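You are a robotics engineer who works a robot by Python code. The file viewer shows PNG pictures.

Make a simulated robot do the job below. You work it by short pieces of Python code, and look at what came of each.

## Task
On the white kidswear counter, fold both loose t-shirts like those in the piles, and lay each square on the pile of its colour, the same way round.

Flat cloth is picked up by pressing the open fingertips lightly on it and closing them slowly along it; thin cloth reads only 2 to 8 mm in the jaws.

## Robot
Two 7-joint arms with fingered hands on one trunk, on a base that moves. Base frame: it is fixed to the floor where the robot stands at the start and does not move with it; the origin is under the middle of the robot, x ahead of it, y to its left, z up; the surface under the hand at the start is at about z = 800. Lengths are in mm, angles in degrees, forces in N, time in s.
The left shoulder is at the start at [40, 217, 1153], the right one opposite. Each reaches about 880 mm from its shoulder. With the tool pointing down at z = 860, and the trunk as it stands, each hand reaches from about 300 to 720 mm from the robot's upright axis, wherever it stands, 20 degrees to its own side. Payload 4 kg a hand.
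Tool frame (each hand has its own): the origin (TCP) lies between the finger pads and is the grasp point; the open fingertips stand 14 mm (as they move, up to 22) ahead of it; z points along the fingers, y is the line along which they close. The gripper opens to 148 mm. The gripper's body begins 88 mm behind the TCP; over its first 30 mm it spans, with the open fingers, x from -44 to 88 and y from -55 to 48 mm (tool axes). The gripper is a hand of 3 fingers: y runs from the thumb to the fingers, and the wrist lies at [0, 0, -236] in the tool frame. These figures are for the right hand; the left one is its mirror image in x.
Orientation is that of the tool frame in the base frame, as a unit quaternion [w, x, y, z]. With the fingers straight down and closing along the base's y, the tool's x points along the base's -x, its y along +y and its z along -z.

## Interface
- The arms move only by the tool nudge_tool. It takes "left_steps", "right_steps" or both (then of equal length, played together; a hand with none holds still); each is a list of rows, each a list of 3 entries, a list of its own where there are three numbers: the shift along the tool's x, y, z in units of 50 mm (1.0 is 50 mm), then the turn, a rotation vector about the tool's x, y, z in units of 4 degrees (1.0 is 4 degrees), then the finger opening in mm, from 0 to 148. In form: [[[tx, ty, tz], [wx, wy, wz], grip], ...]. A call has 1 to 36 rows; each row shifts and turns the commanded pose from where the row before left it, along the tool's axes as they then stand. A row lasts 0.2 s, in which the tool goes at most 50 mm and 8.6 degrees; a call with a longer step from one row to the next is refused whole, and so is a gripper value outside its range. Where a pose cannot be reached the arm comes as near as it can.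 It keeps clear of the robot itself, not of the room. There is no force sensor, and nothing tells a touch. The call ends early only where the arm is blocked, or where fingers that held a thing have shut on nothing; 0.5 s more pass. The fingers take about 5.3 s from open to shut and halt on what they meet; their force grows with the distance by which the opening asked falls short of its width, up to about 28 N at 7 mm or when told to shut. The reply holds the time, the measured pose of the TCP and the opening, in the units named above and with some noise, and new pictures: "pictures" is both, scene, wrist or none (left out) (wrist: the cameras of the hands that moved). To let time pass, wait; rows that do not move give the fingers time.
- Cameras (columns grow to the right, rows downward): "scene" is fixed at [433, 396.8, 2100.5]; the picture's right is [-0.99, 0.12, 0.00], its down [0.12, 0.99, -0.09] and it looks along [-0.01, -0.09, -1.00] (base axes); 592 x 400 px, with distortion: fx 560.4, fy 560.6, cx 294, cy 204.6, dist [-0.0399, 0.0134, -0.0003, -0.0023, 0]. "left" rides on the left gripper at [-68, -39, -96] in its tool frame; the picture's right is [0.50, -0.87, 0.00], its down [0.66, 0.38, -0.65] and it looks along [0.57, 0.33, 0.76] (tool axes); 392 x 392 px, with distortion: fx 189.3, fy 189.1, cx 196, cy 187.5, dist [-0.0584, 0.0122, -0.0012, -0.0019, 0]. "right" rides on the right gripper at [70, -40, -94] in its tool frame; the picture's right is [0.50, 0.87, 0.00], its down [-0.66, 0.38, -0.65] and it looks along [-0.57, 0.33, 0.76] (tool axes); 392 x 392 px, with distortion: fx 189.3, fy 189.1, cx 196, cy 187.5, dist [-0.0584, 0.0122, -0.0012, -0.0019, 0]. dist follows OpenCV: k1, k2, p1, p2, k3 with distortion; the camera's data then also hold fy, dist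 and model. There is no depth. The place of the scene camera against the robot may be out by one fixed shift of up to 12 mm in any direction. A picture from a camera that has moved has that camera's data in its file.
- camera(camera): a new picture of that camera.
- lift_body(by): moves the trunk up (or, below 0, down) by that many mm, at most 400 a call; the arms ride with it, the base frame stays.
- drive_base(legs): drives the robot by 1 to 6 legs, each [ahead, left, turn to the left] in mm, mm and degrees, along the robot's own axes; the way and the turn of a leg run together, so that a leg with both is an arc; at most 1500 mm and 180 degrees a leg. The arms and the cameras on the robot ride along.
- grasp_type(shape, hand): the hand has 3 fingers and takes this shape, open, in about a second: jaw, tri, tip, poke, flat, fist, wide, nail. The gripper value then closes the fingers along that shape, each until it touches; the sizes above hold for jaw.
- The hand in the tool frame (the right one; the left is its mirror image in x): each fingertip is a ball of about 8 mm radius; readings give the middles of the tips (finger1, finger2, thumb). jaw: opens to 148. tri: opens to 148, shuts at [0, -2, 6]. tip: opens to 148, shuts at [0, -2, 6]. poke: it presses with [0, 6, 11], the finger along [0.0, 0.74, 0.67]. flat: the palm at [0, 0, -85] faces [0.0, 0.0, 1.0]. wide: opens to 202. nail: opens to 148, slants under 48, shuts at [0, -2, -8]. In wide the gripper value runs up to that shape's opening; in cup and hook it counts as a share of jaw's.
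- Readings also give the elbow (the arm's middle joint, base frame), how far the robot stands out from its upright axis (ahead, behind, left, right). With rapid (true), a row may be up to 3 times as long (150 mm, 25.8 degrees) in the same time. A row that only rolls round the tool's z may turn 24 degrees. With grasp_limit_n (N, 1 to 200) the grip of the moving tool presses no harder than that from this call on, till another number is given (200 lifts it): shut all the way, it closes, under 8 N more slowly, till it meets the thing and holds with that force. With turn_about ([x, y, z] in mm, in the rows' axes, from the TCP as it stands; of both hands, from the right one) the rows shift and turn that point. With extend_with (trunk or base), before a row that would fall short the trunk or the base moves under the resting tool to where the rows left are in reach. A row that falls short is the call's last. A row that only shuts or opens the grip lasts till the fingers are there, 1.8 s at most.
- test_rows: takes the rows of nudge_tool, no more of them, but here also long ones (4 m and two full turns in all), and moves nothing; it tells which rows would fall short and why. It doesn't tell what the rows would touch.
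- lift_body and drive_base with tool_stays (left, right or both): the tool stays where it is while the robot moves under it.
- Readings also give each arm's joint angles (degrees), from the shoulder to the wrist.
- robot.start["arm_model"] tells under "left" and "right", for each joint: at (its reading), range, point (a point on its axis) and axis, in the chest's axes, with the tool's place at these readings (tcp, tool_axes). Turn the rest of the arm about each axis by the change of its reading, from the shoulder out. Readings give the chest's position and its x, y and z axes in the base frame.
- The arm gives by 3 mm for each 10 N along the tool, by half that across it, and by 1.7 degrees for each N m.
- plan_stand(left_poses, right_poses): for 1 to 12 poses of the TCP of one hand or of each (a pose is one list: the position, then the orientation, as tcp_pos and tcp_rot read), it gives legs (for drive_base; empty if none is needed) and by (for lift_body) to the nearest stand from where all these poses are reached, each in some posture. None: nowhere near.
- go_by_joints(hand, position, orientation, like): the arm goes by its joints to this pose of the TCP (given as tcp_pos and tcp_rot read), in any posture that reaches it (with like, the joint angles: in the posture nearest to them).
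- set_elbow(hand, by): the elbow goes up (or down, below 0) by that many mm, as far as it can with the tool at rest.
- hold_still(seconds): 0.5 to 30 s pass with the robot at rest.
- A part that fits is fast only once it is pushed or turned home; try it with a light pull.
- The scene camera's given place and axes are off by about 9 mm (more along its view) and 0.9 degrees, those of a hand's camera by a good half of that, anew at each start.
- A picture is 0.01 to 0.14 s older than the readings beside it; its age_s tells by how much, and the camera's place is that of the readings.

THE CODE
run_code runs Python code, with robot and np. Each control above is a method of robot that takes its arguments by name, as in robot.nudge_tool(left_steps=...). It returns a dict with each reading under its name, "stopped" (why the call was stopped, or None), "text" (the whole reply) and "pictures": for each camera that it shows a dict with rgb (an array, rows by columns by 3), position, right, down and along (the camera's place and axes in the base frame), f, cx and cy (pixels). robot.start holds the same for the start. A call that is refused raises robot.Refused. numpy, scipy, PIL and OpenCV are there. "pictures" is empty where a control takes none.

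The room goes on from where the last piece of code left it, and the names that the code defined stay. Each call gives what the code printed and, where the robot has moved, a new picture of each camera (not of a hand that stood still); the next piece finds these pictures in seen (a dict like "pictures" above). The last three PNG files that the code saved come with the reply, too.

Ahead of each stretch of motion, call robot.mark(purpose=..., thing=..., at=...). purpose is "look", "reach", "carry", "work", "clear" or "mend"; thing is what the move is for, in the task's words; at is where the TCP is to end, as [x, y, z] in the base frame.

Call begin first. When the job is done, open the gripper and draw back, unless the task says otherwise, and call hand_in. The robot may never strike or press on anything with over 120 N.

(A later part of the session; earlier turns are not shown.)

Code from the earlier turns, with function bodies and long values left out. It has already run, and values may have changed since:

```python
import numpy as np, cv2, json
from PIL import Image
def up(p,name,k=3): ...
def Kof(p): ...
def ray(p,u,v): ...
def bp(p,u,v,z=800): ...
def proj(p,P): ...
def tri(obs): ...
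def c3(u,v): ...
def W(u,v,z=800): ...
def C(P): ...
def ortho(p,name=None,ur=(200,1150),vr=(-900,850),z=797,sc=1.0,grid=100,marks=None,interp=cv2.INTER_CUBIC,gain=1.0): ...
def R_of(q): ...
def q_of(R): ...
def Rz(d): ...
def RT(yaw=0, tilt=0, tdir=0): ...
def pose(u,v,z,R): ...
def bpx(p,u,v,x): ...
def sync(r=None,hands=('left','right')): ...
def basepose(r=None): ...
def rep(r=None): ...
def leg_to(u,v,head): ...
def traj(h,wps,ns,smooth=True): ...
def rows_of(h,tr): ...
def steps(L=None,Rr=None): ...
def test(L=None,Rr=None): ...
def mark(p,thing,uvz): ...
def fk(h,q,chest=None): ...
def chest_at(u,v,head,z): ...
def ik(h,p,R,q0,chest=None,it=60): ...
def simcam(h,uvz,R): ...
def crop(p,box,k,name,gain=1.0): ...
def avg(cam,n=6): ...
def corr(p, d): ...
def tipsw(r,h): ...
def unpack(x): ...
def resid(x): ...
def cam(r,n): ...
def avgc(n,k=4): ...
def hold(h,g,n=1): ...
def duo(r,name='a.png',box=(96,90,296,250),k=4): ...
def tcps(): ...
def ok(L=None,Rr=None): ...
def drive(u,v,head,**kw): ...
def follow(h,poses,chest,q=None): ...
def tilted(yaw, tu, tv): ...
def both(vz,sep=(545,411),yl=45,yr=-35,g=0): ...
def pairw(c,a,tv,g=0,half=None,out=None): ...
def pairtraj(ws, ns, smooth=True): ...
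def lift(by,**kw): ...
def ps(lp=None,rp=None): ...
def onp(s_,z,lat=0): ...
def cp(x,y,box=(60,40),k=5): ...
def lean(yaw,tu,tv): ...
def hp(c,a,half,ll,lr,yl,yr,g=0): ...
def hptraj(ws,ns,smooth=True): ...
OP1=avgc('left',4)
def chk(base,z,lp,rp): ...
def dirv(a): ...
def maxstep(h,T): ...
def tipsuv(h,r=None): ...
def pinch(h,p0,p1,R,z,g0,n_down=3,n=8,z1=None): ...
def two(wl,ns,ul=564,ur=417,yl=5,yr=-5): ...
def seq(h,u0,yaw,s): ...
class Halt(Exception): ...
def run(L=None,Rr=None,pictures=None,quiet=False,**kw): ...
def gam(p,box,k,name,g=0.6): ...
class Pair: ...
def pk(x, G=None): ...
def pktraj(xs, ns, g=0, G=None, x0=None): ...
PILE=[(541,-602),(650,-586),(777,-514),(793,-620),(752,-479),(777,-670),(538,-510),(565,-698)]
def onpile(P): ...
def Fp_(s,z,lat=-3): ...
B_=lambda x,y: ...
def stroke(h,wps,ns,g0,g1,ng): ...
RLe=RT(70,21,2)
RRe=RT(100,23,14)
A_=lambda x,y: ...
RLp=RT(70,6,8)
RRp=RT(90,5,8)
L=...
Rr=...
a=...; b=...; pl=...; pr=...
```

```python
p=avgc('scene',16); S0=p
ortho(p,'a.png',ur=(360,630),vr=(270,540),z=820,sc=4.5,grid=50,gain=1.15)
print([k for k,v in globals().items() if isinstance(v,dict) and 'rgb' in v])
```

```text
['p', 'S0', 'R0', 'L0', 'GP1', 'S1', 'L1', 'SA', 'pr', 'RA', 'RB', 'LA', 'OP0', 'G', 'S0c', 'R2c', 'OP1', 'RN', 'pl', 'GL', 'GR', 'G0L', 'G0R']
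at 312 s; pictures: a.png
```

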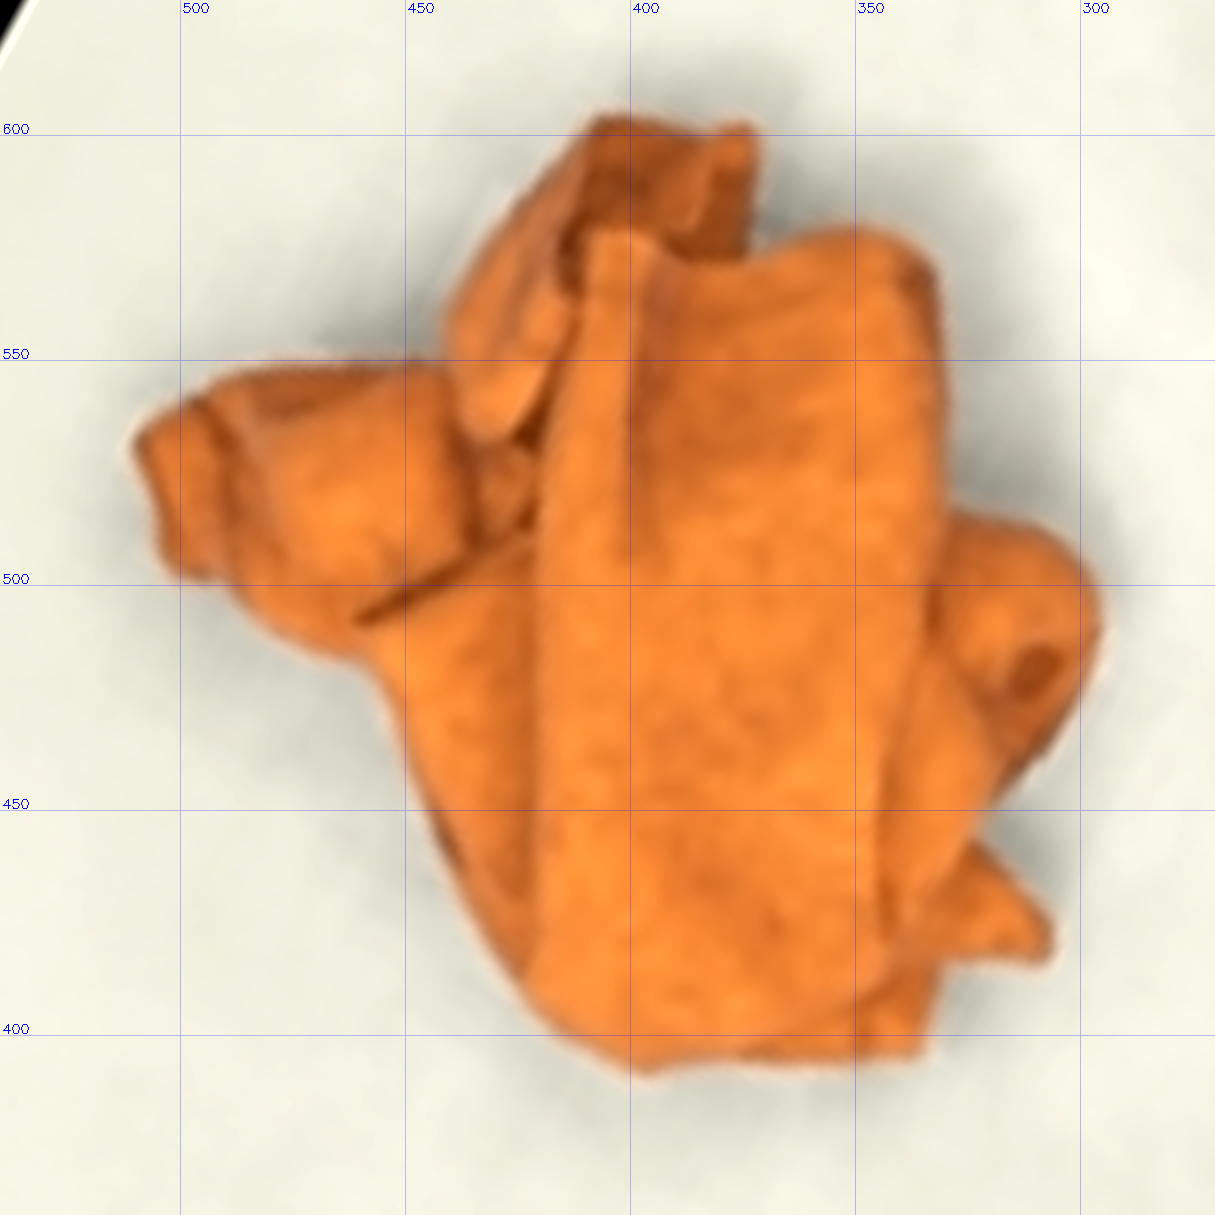

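```python
for nm in ['R0','L0','GP1','S1','L1','SA','RA','RB','LA','OP0','G','S0c','R2c','OP1','RN']:
    q=globals()[nm]; 
    try: print(nm,C(q['position']).round(),q['rgb'].shape,C(q['along']).round(2))
    except Exception as e: print(nm,e)
ims=[np.array(Image.fromarray(globals()[nm]['rgb'].astype(np.uint8)).resize((784,784),Image.BICUBIC)) for nm in ('OP0','OP1')]
Image.fromarray(np.hstack(ims)).save('a.png')
ims=[np.array(Image.fromarray(globals()[nm]['rgb'].astype(np.uint8)).resize((784,784),Image.BICUBIC)) for nm in ('L0','L1')]
Image.fromarray(np.hstack(ims)).save('b.png')
ortho(S0,'c.png',ur=(-100,1500),vr=(-700,1000),z=800,sc=0.7)
```

```text
R0 [ 337. -189. 1163.] (392, 392, 3) [ 0.65  0.1  -0.76]
L0 [ 473.  100. 1208.] (392, 392, 3) [-0.41  0.51 -0.76]
GP1 [ 495. -449. 1096.] (392, 392, 3) [ 0.55 -0.34 -0.76]
S1 [ 548.  211. 2100.] (400, 592, 3) [-0.04 -0.08 -1.  ]
L1 [450. -33. 998.] (392, 392, 3) [-0.63  0.17 -0.76]
SA [ 548.  211. 2098.] (400, 592, 3) [-0.04 -0.08 -1.  ]
RA [ 420. -463.  987.] (392, 392, 3) [ 0.43  0.56 -0.7 ]
RB [ 332. -371.  953.] (392, 392, 3) [ 0.65 -0.   -0.76]
LA [ 782. -141.  965.] (392, 392, 3) [-0.34  0.45 -0.82]
OP0 [ 574.  -72. 1040.] (392, 392, 3) [ 0.07  0.46 -0.89]
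G [ 502. -452. 1095.] (392, 392, 3) [ 0.55 -0.35 -0.76]
S0c [ 548.  211. 2098.] (400, 592, 3) [-0.04 -0.08 -1.  ]
R2c [ 392. -346.  965.] (392, 392, 3) [ 0.63 -0.17 -0.76]
OP1 [ 754.    7. 1334.] (392, 392, 3) [-0.24  0.2  -0.95]
RN [ 569. -492.  976.] (392, 392, 3) [-0.19  0.66 -0.73]
at 312 s; pictures: a.png, b.png, c.png
```

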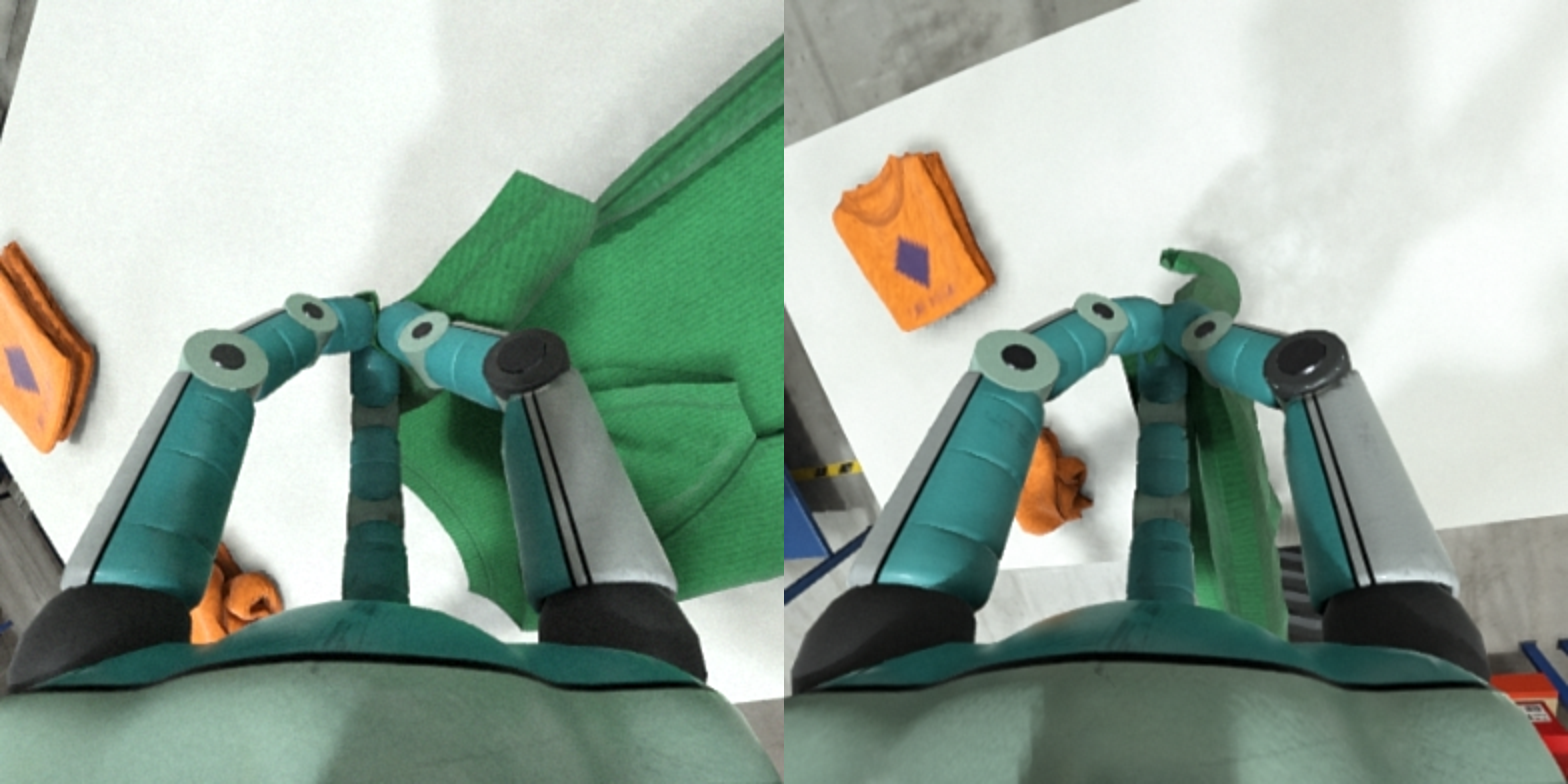

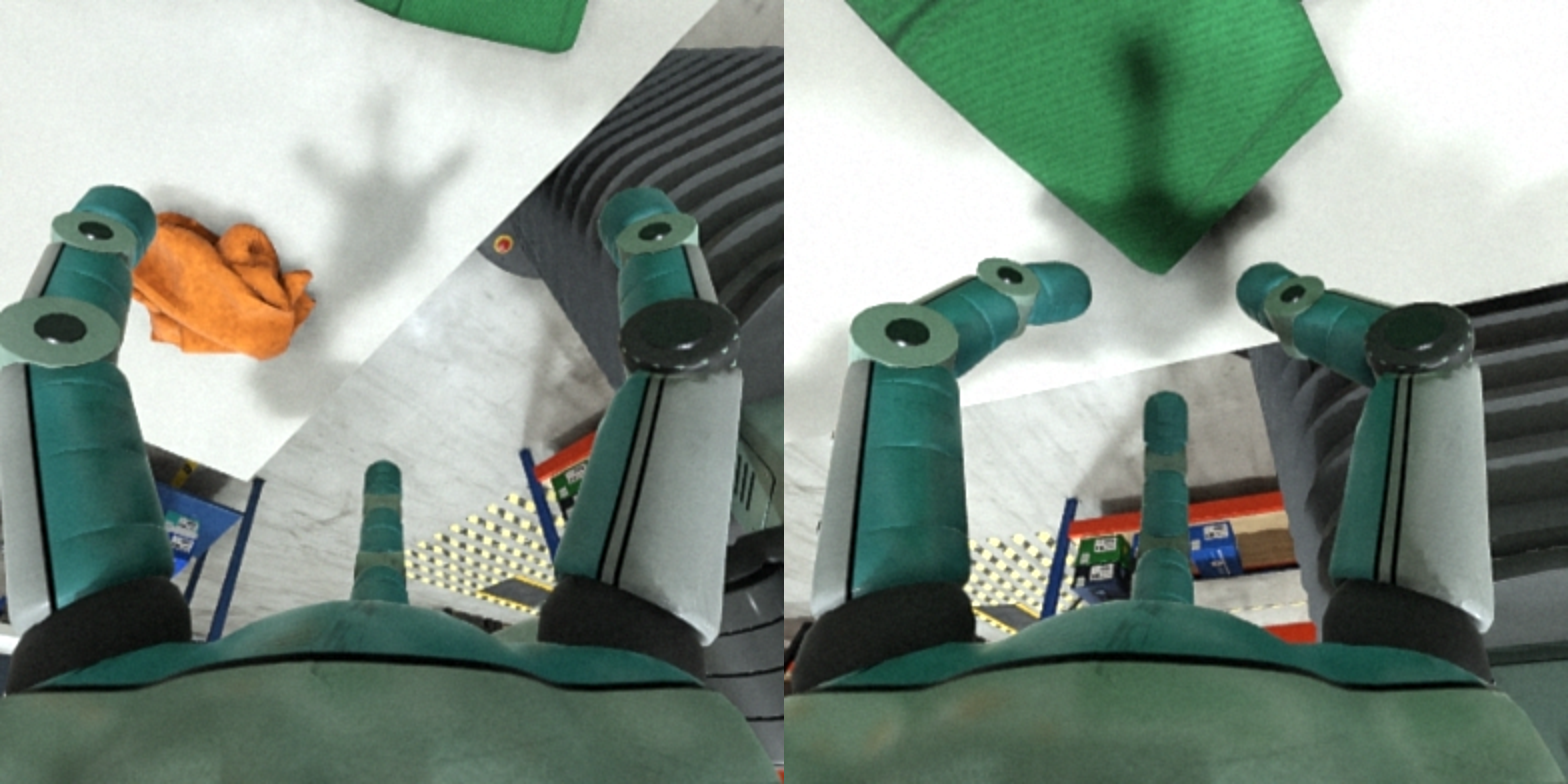

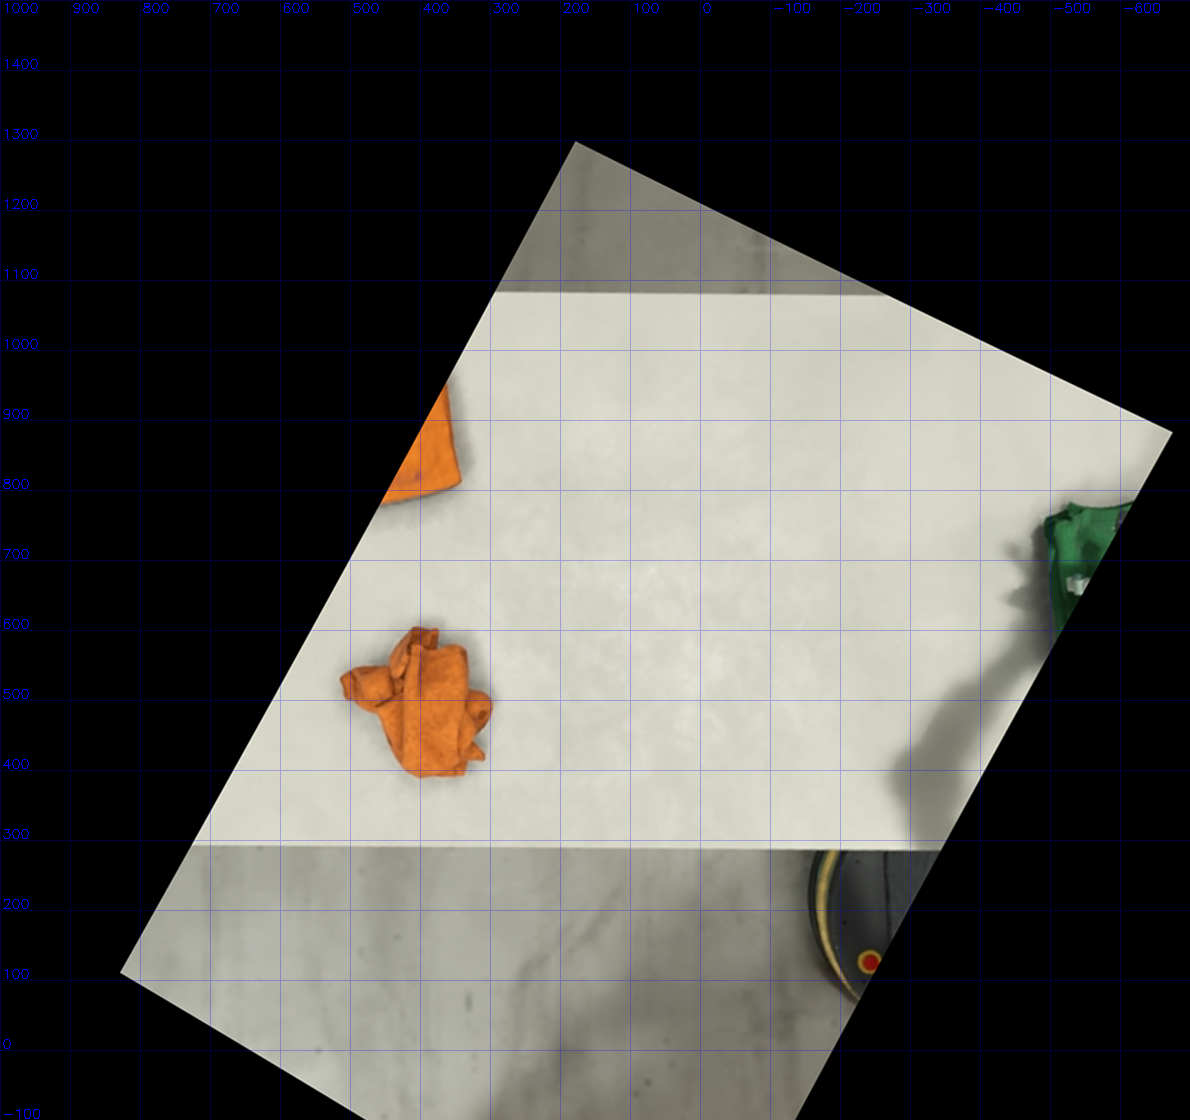

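```python
mark('reach','orange t-shirt',(575,370,850))
L=traj('left',[((640,-470,975),RT(60,4,8),56)],[4]); Rr=traj('right',[((640,-700,975),RT(85,4,8),56)],[4])
r=run(L,Rr,quiet=True)
r=drive(28,330,0)
pl=avgc('left',6); pr=avgc('right',6); OL0,OR0=pl,pr
up(pl,'a.png',3); up(pr,'b.png',3)
```

```text
t 318.6 stopped None base [ 22.6 312.2   0.6] chest z 1081.2
  left uvz [634.4 445.4 975.6] err [0. 0. 0.] ang 0.0 open 55.4 tipz [962.3 958.6 963.7] q [111, 18, -105, 67, -105, 106, -21] elb [ 396.  624. 1202.]
  right uvz [623.1 215.4 975.2] err [0. 0. 0.] ang 0.0 open 57.3 tipz [959.8 960.8 965.3] q [114, 17, -111, 71, -97, 99, 26] elb [ 397.   23. 1220.]
at 319 s; pictures: scene, right, left, a.png, b.png
```

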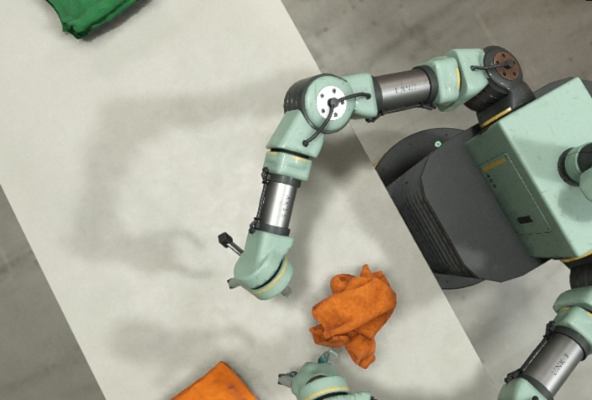

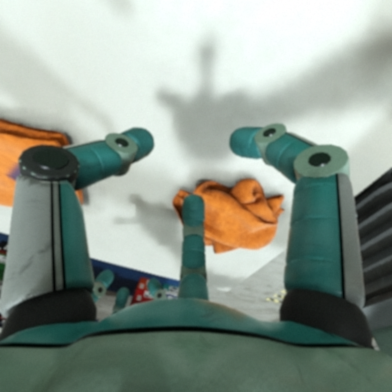

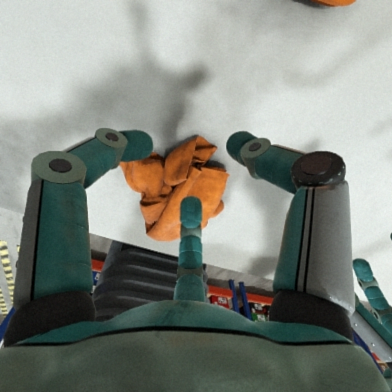

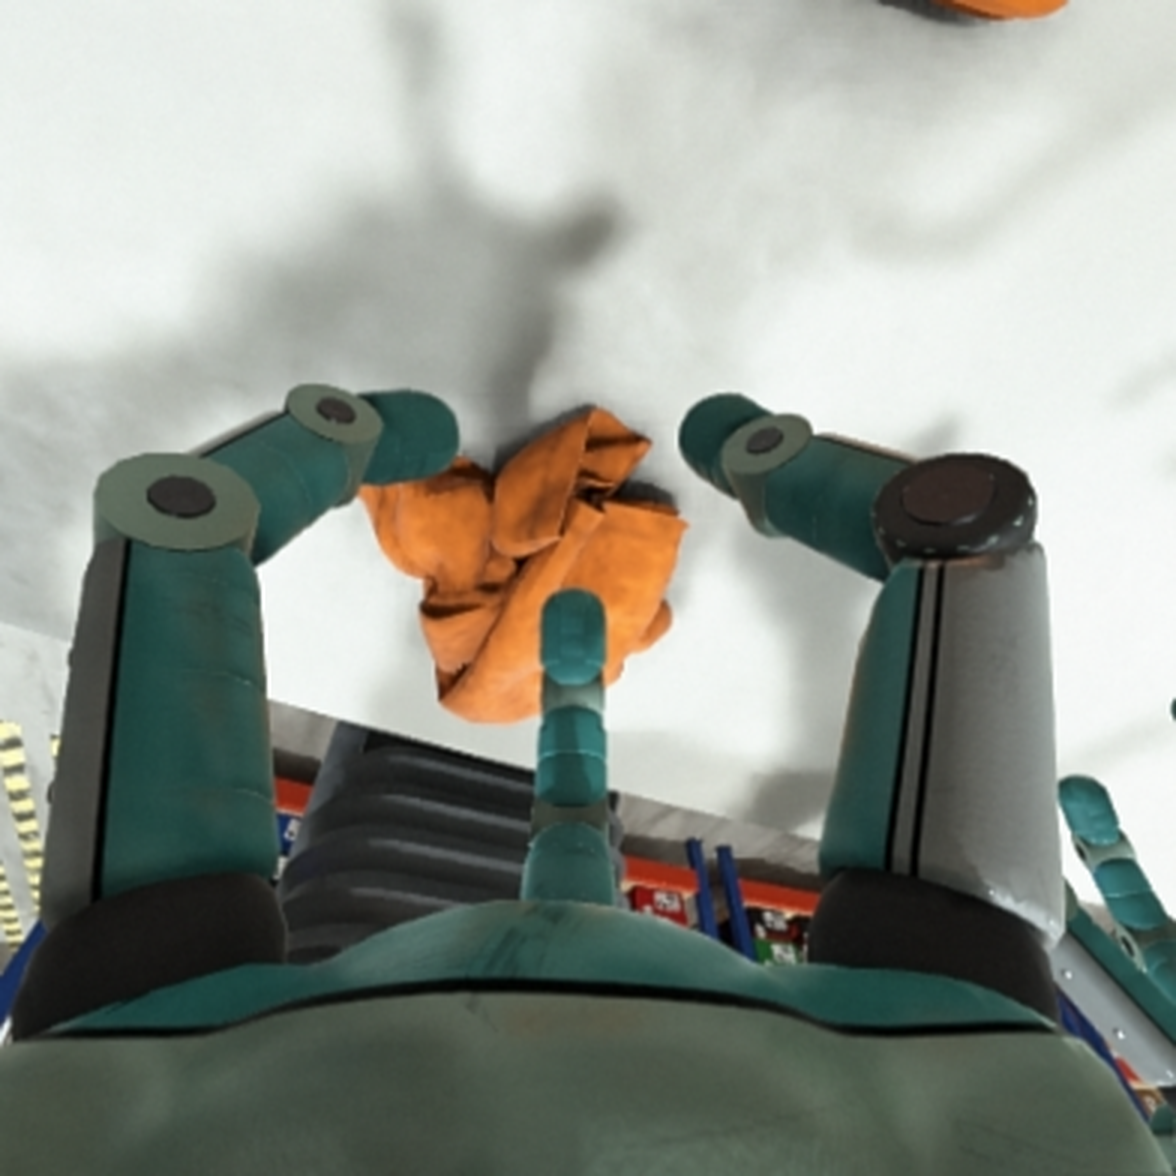

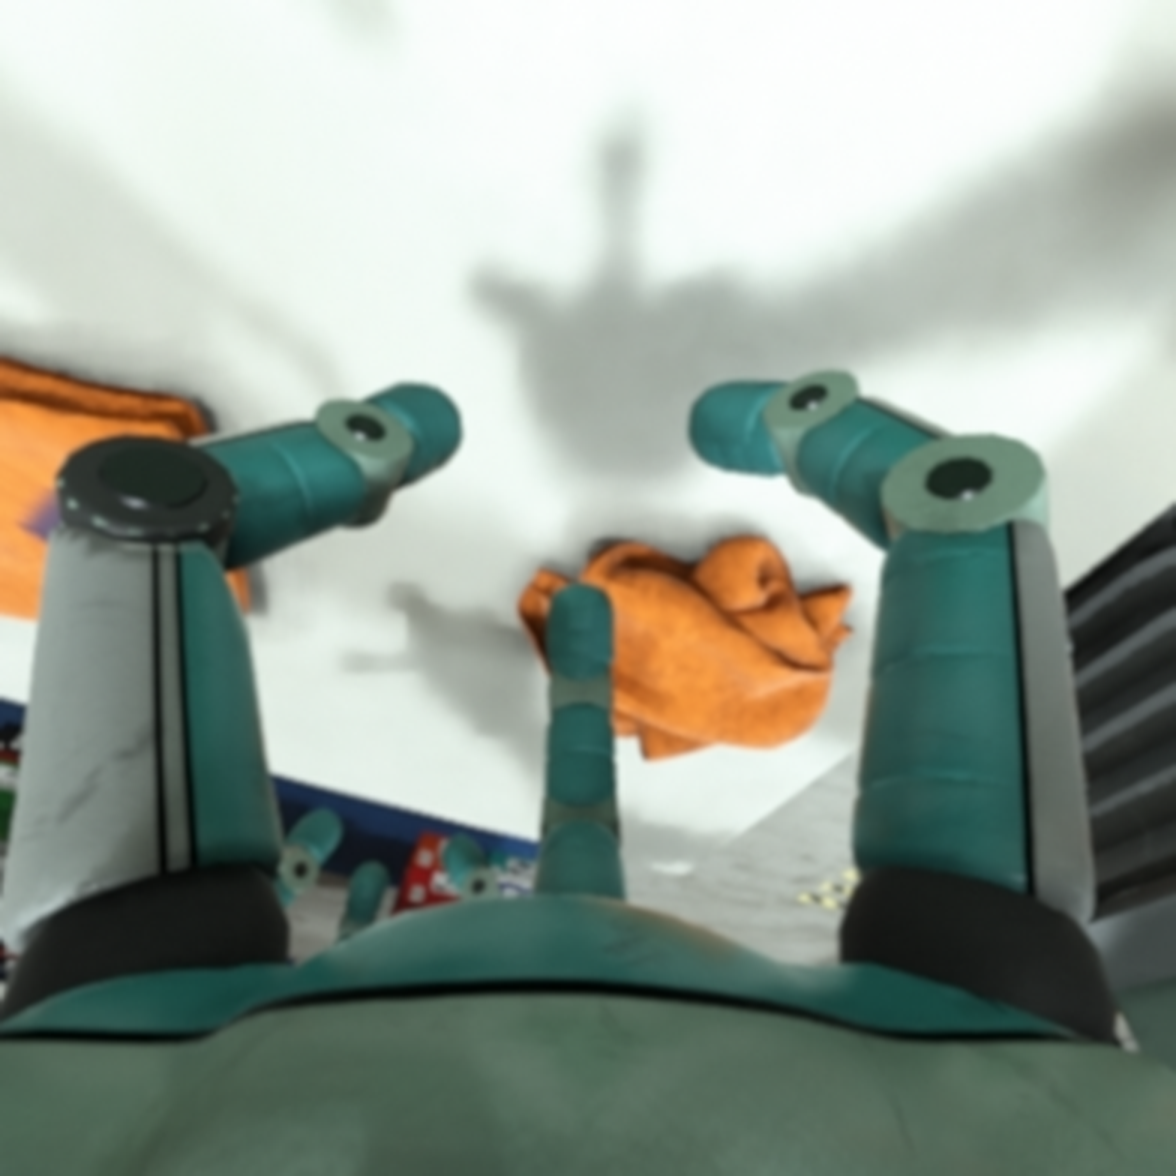

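```python
pl=avgc('left',16); pr=avgc('right',12); OL0,OR0=pl,pr
def enh(p,box,k,name,lo=None,hi=None):
    im=Image.fromarray(np.clip(p['rgb'],0,255).astype(np.uint8)).crop(box); im=np.array(im.resize((im.width*k,im.height*k),Image.LANCZOS)).astype(float)
    g=im[...,0]*0.5+im[...,1]*0.5
    bl=cv2.GaussianBlur(g,(0,0),3*k); out=np.clip(g+1.5*(g-bl),0,255)
    o=np.clip(im*(out/np.maximum(g,1))[...,None],0,255)
    Image.fromarray(o.astype(np.uint8)).save(name)
enh(pl,(112,128,236,248),10,'a.png'); enh(pr,(165,170,292,260),10,'b.png')
ortho(avgc('scene',8),'c.png',ur=(550,850),vr=(-700,-400),z=855,sc=2.5,grid=50,marks=PILE,gain=1.3)
```

```text
at 319 s; pictures: a.png, b.png, c.png
```

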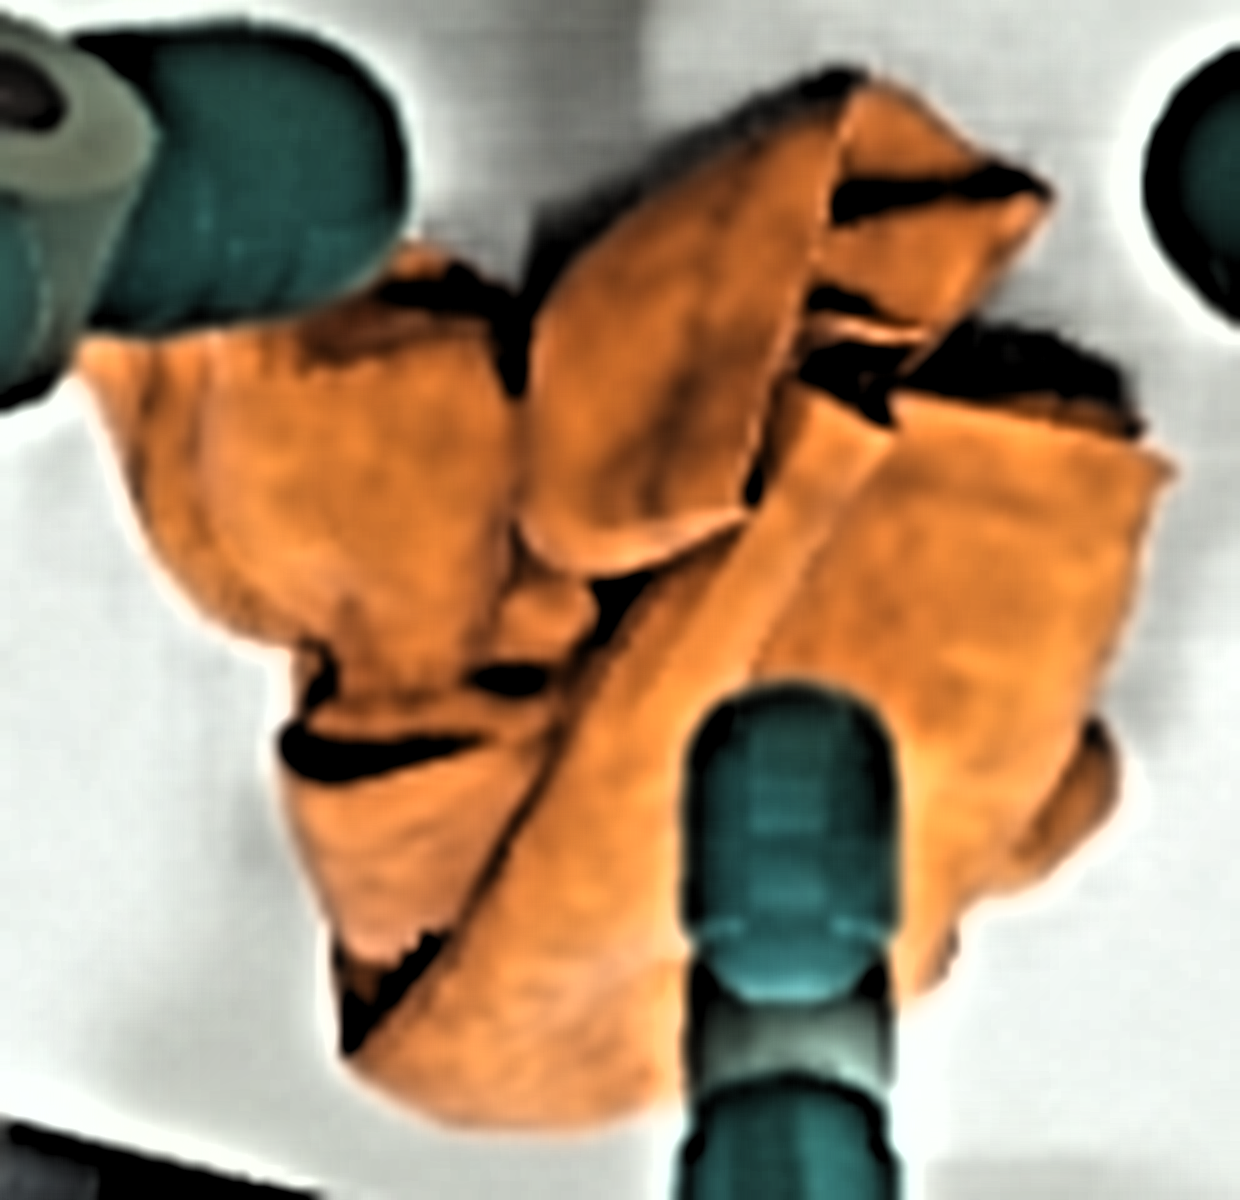

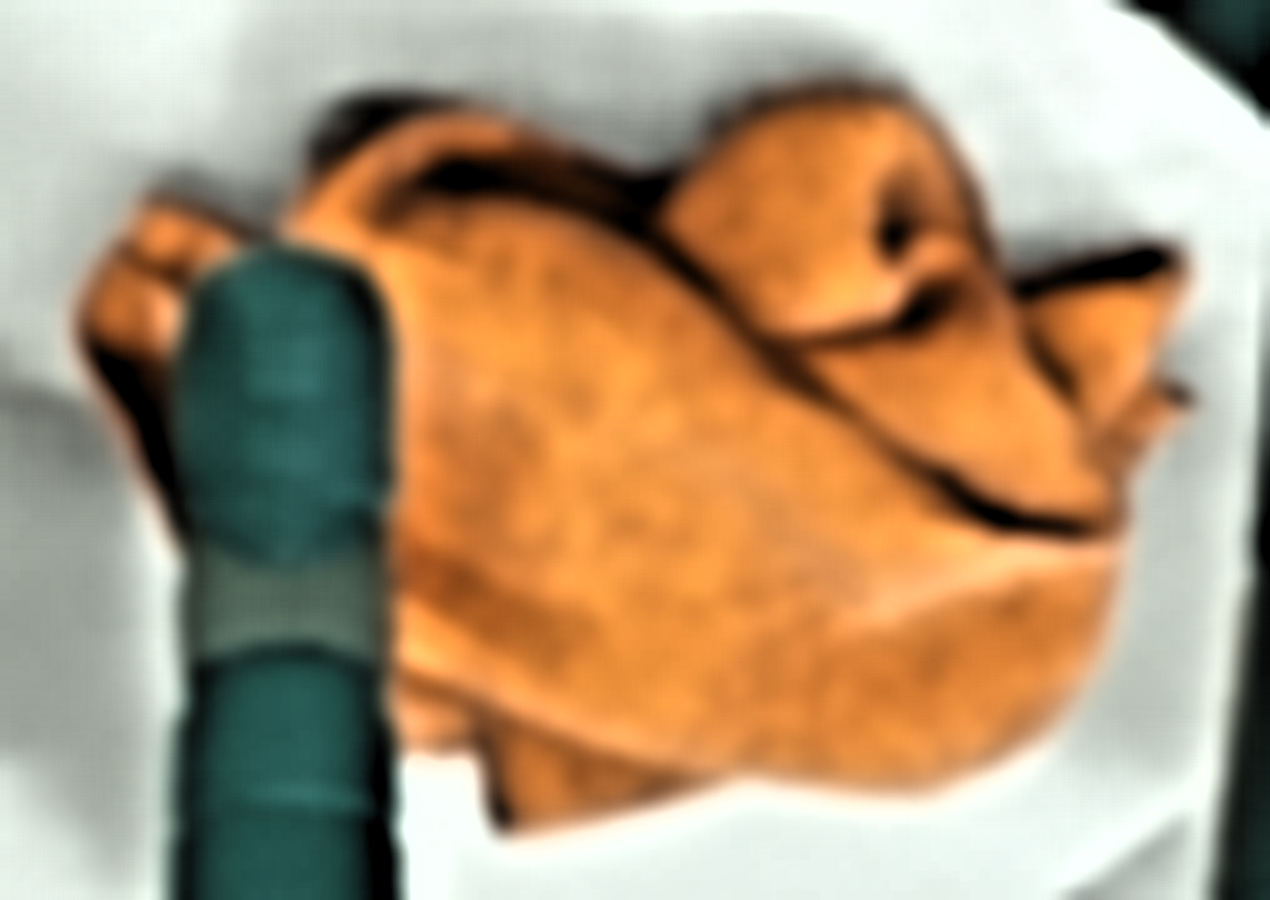

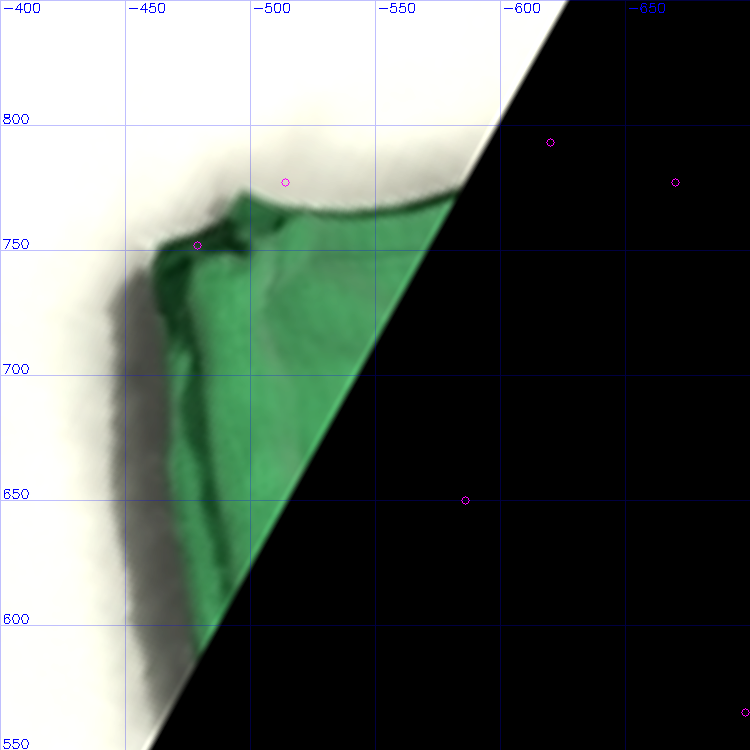

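```python
OA=12.5; O0=np.array([797,433.]); OD=dirv(OA); ON=dirv(OA+90)
def ono(s,z,lat=0): p=O0+OD*s+ON*lat; return (p[0],p[1],z)
lp=[pose(*ono(165,860,68),RT(72,5,OA)),pose(*ono(45,1010,68),RT(72,5,OA))]
rp=[pose(*ono(165,860,-68),RT(100,5,OA)),pose(*ono(45,1010,-68),RT(100,5,OA))]
print('same hands',ps(lp,rp))
print('swapped',ps(rp,lp))
for uu in (400,680,900):
    print(uu,ps([pose(uu,1500,900,RT(0,0,0))],None),ps([pose(uu,700,860,RT(-90,0,0))],[pose(uu-200,700,860,RT(-90,0,0))]))
ortho(OP1,'a.png',ur=(-500,2200),vr=(300,3000),z=0,sc=0.4,grid=250)
gam(OP1,(0,150,100,330),7,'b.png',0.7)
```

```text
same hands None
swapped None
400 (0.0, 'stand(u,v)', array([ 16., 912.]), 'head', 0.6) (0.0, 'stand(u,v)', array([-55., 536.]), 'head', 0.6)
680 (0.0, 'stand(u,v)', array([ 240., 1065.]), 'head', 0.6) (0.0, 'stand(u,v)', array([ 240., 1065.]), 'head', -59.4)
900 (0.0, 'stand(u,v)', array([ 390., 1066.]), 'head', 0.6) (0.0, 'stand(u,v)', array([ 465., 1067.]), 'head', -59.4)
at 319 s; pictures: scene, a.png, b.png
```

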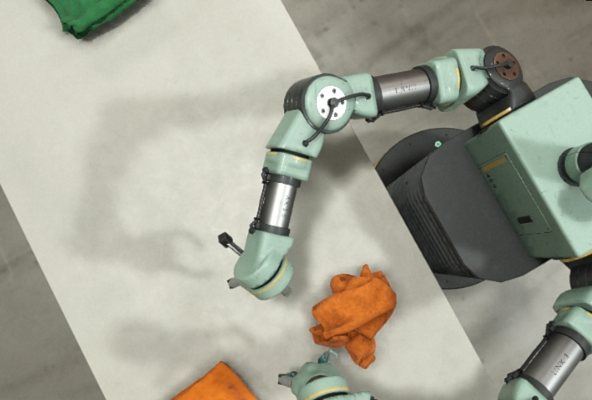

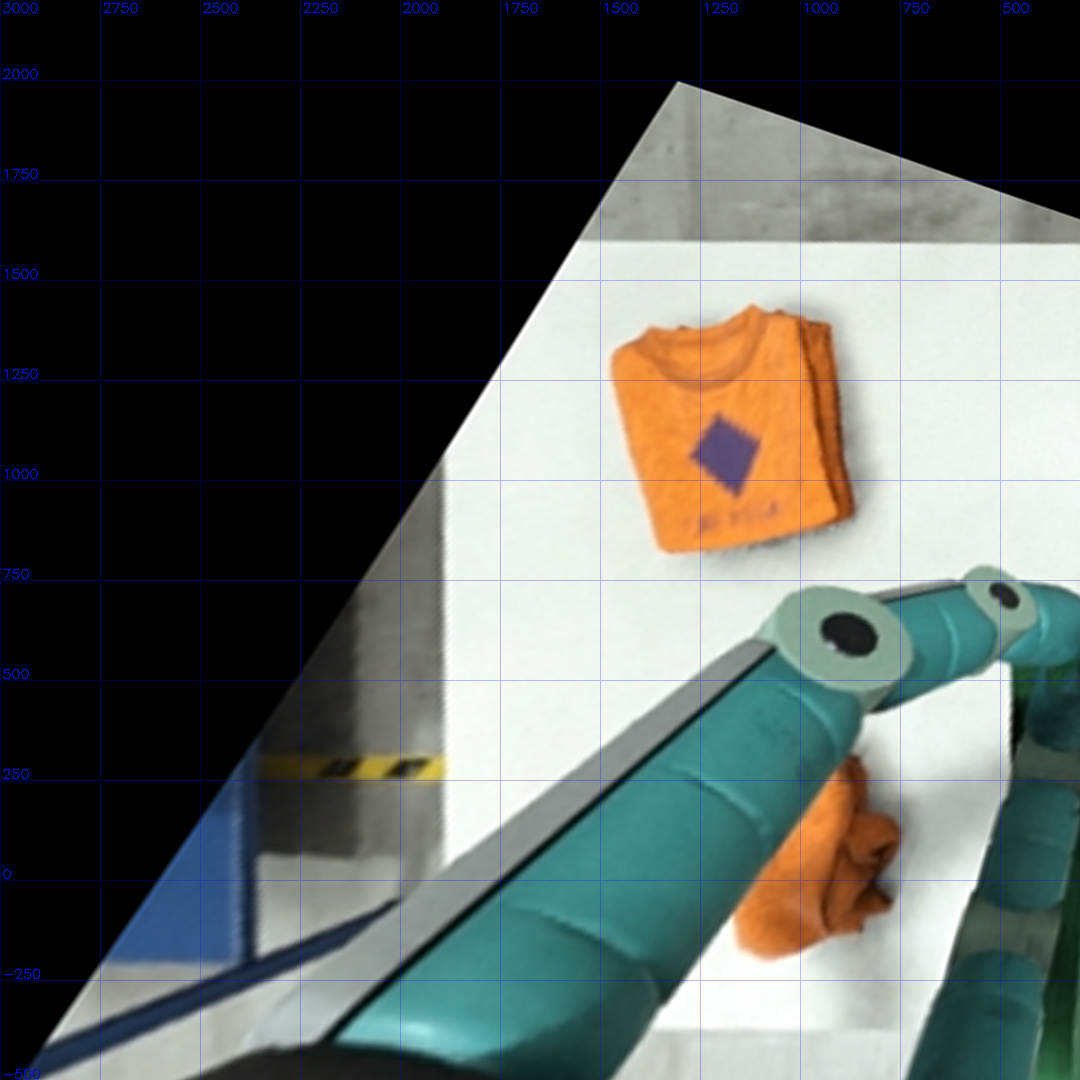

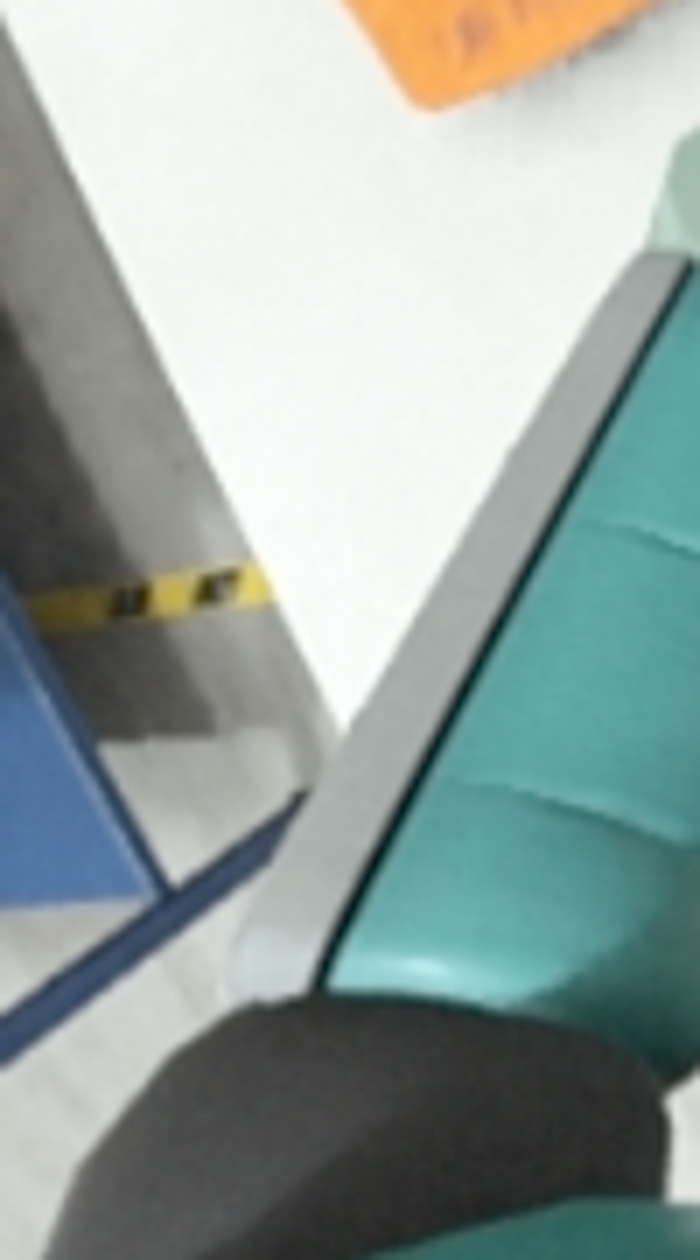

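```python
Sx=S0
def sp(u,v,z=820): return proj(Sx,W(u,v,z))
for nm,a,s in (('hem right end',(229.8,174.8),(573,338)),('hem mid',(215,169.5),(575,365)),('hem left dip',(201.3,167.8),(573,390)),('band left corner',(192.5,166.5),(579,408)),('sleeve? tip',(217,147.3),(602,373)),('far corner',(198.5,136),(604,407)),('flap tip',(186.5,179.5),(540,423))):
    X,res=tri([(OL0,*a),(Sx,*sp(*s))]); print(nm,C(X).round(),np.round(res,1))
ortho(OL0,'a.png',ur=(360,630),vr=(270,540),z=835,sc=4,grid=50,gain=1.15)
```

```text
hem right end [573. 339. 815.] [0.5 0.5]
hem mid [574. 367. 818.] [2.2 2.2]
hem left dip [571. 391. 827.] [2.4 2.4]
band left corner [576. 407. 843.] [3.7 3.7]
sleeve? tip [601. 377. 798.] [2. 2.]
far corner [604. 412. 796.] [1.7 1.7]
flap tip [544. 413. 842.] [7.2 7.2]
at 319 s; pictures: a.png
```

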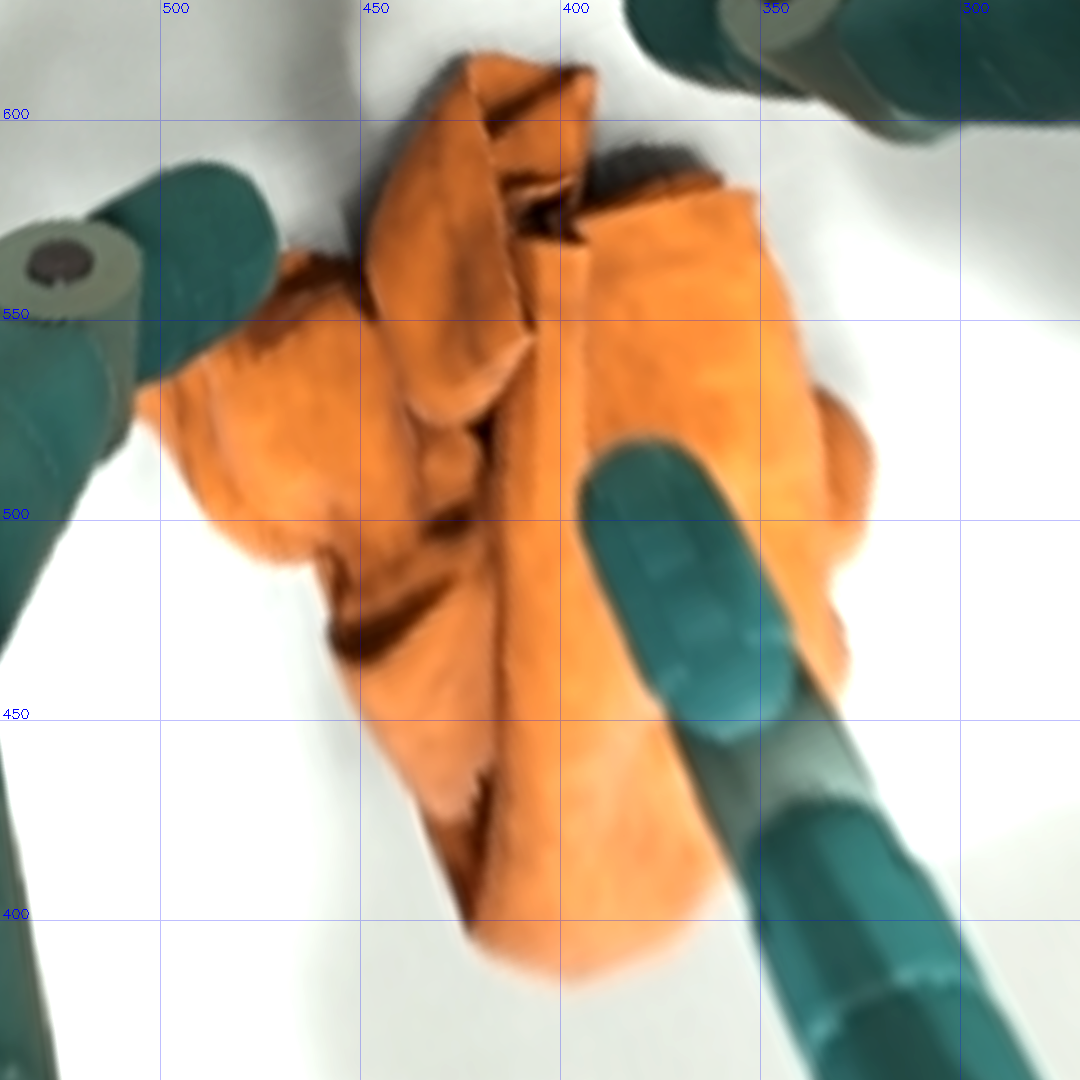

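```python
mark('reach','orange t-shirt hem',(566,345,816))
RR=RT(105,8,135)
Rr=traj('right',[((585,325,885),RR,56)],[6])
print(ok(None,Rr),maxstep('right',Rr))
r=run(None,Rr,pictures='wrist')
pr=avgc('right',10); OR1=pr
enh(pr,(110,90,310,280),6,'a.png'); gam(pr,(110,90,310,280),6,'b.png',0.7)
```

```text
OK (np.float64(24.5), np.float64(4.2))
t 321.1 stopped None base [ 22.6 312.2   0.6] chest z 1081.2
  left uvz [634.7 446.8 975.2] err [ 0.3  1.4 -0.4] ang 0.2 open 55.4 tipz [961.8 958.3 963.3] q [111, 18, -105, 67, -105, 106, -21] elb [ 396.  624. 1202.]
  right uvz [586.1 324.7 884.7] err [ 1.1 -0.3 -0.3] ang 0.3 open 57.5 tipz [869.  876.  869.7] q [103, 7, -108, 65, -93, 96, 11] elb [ 425.   89. 1155.]
at 321 s; pictures: scene, right, a.png, b.png
```

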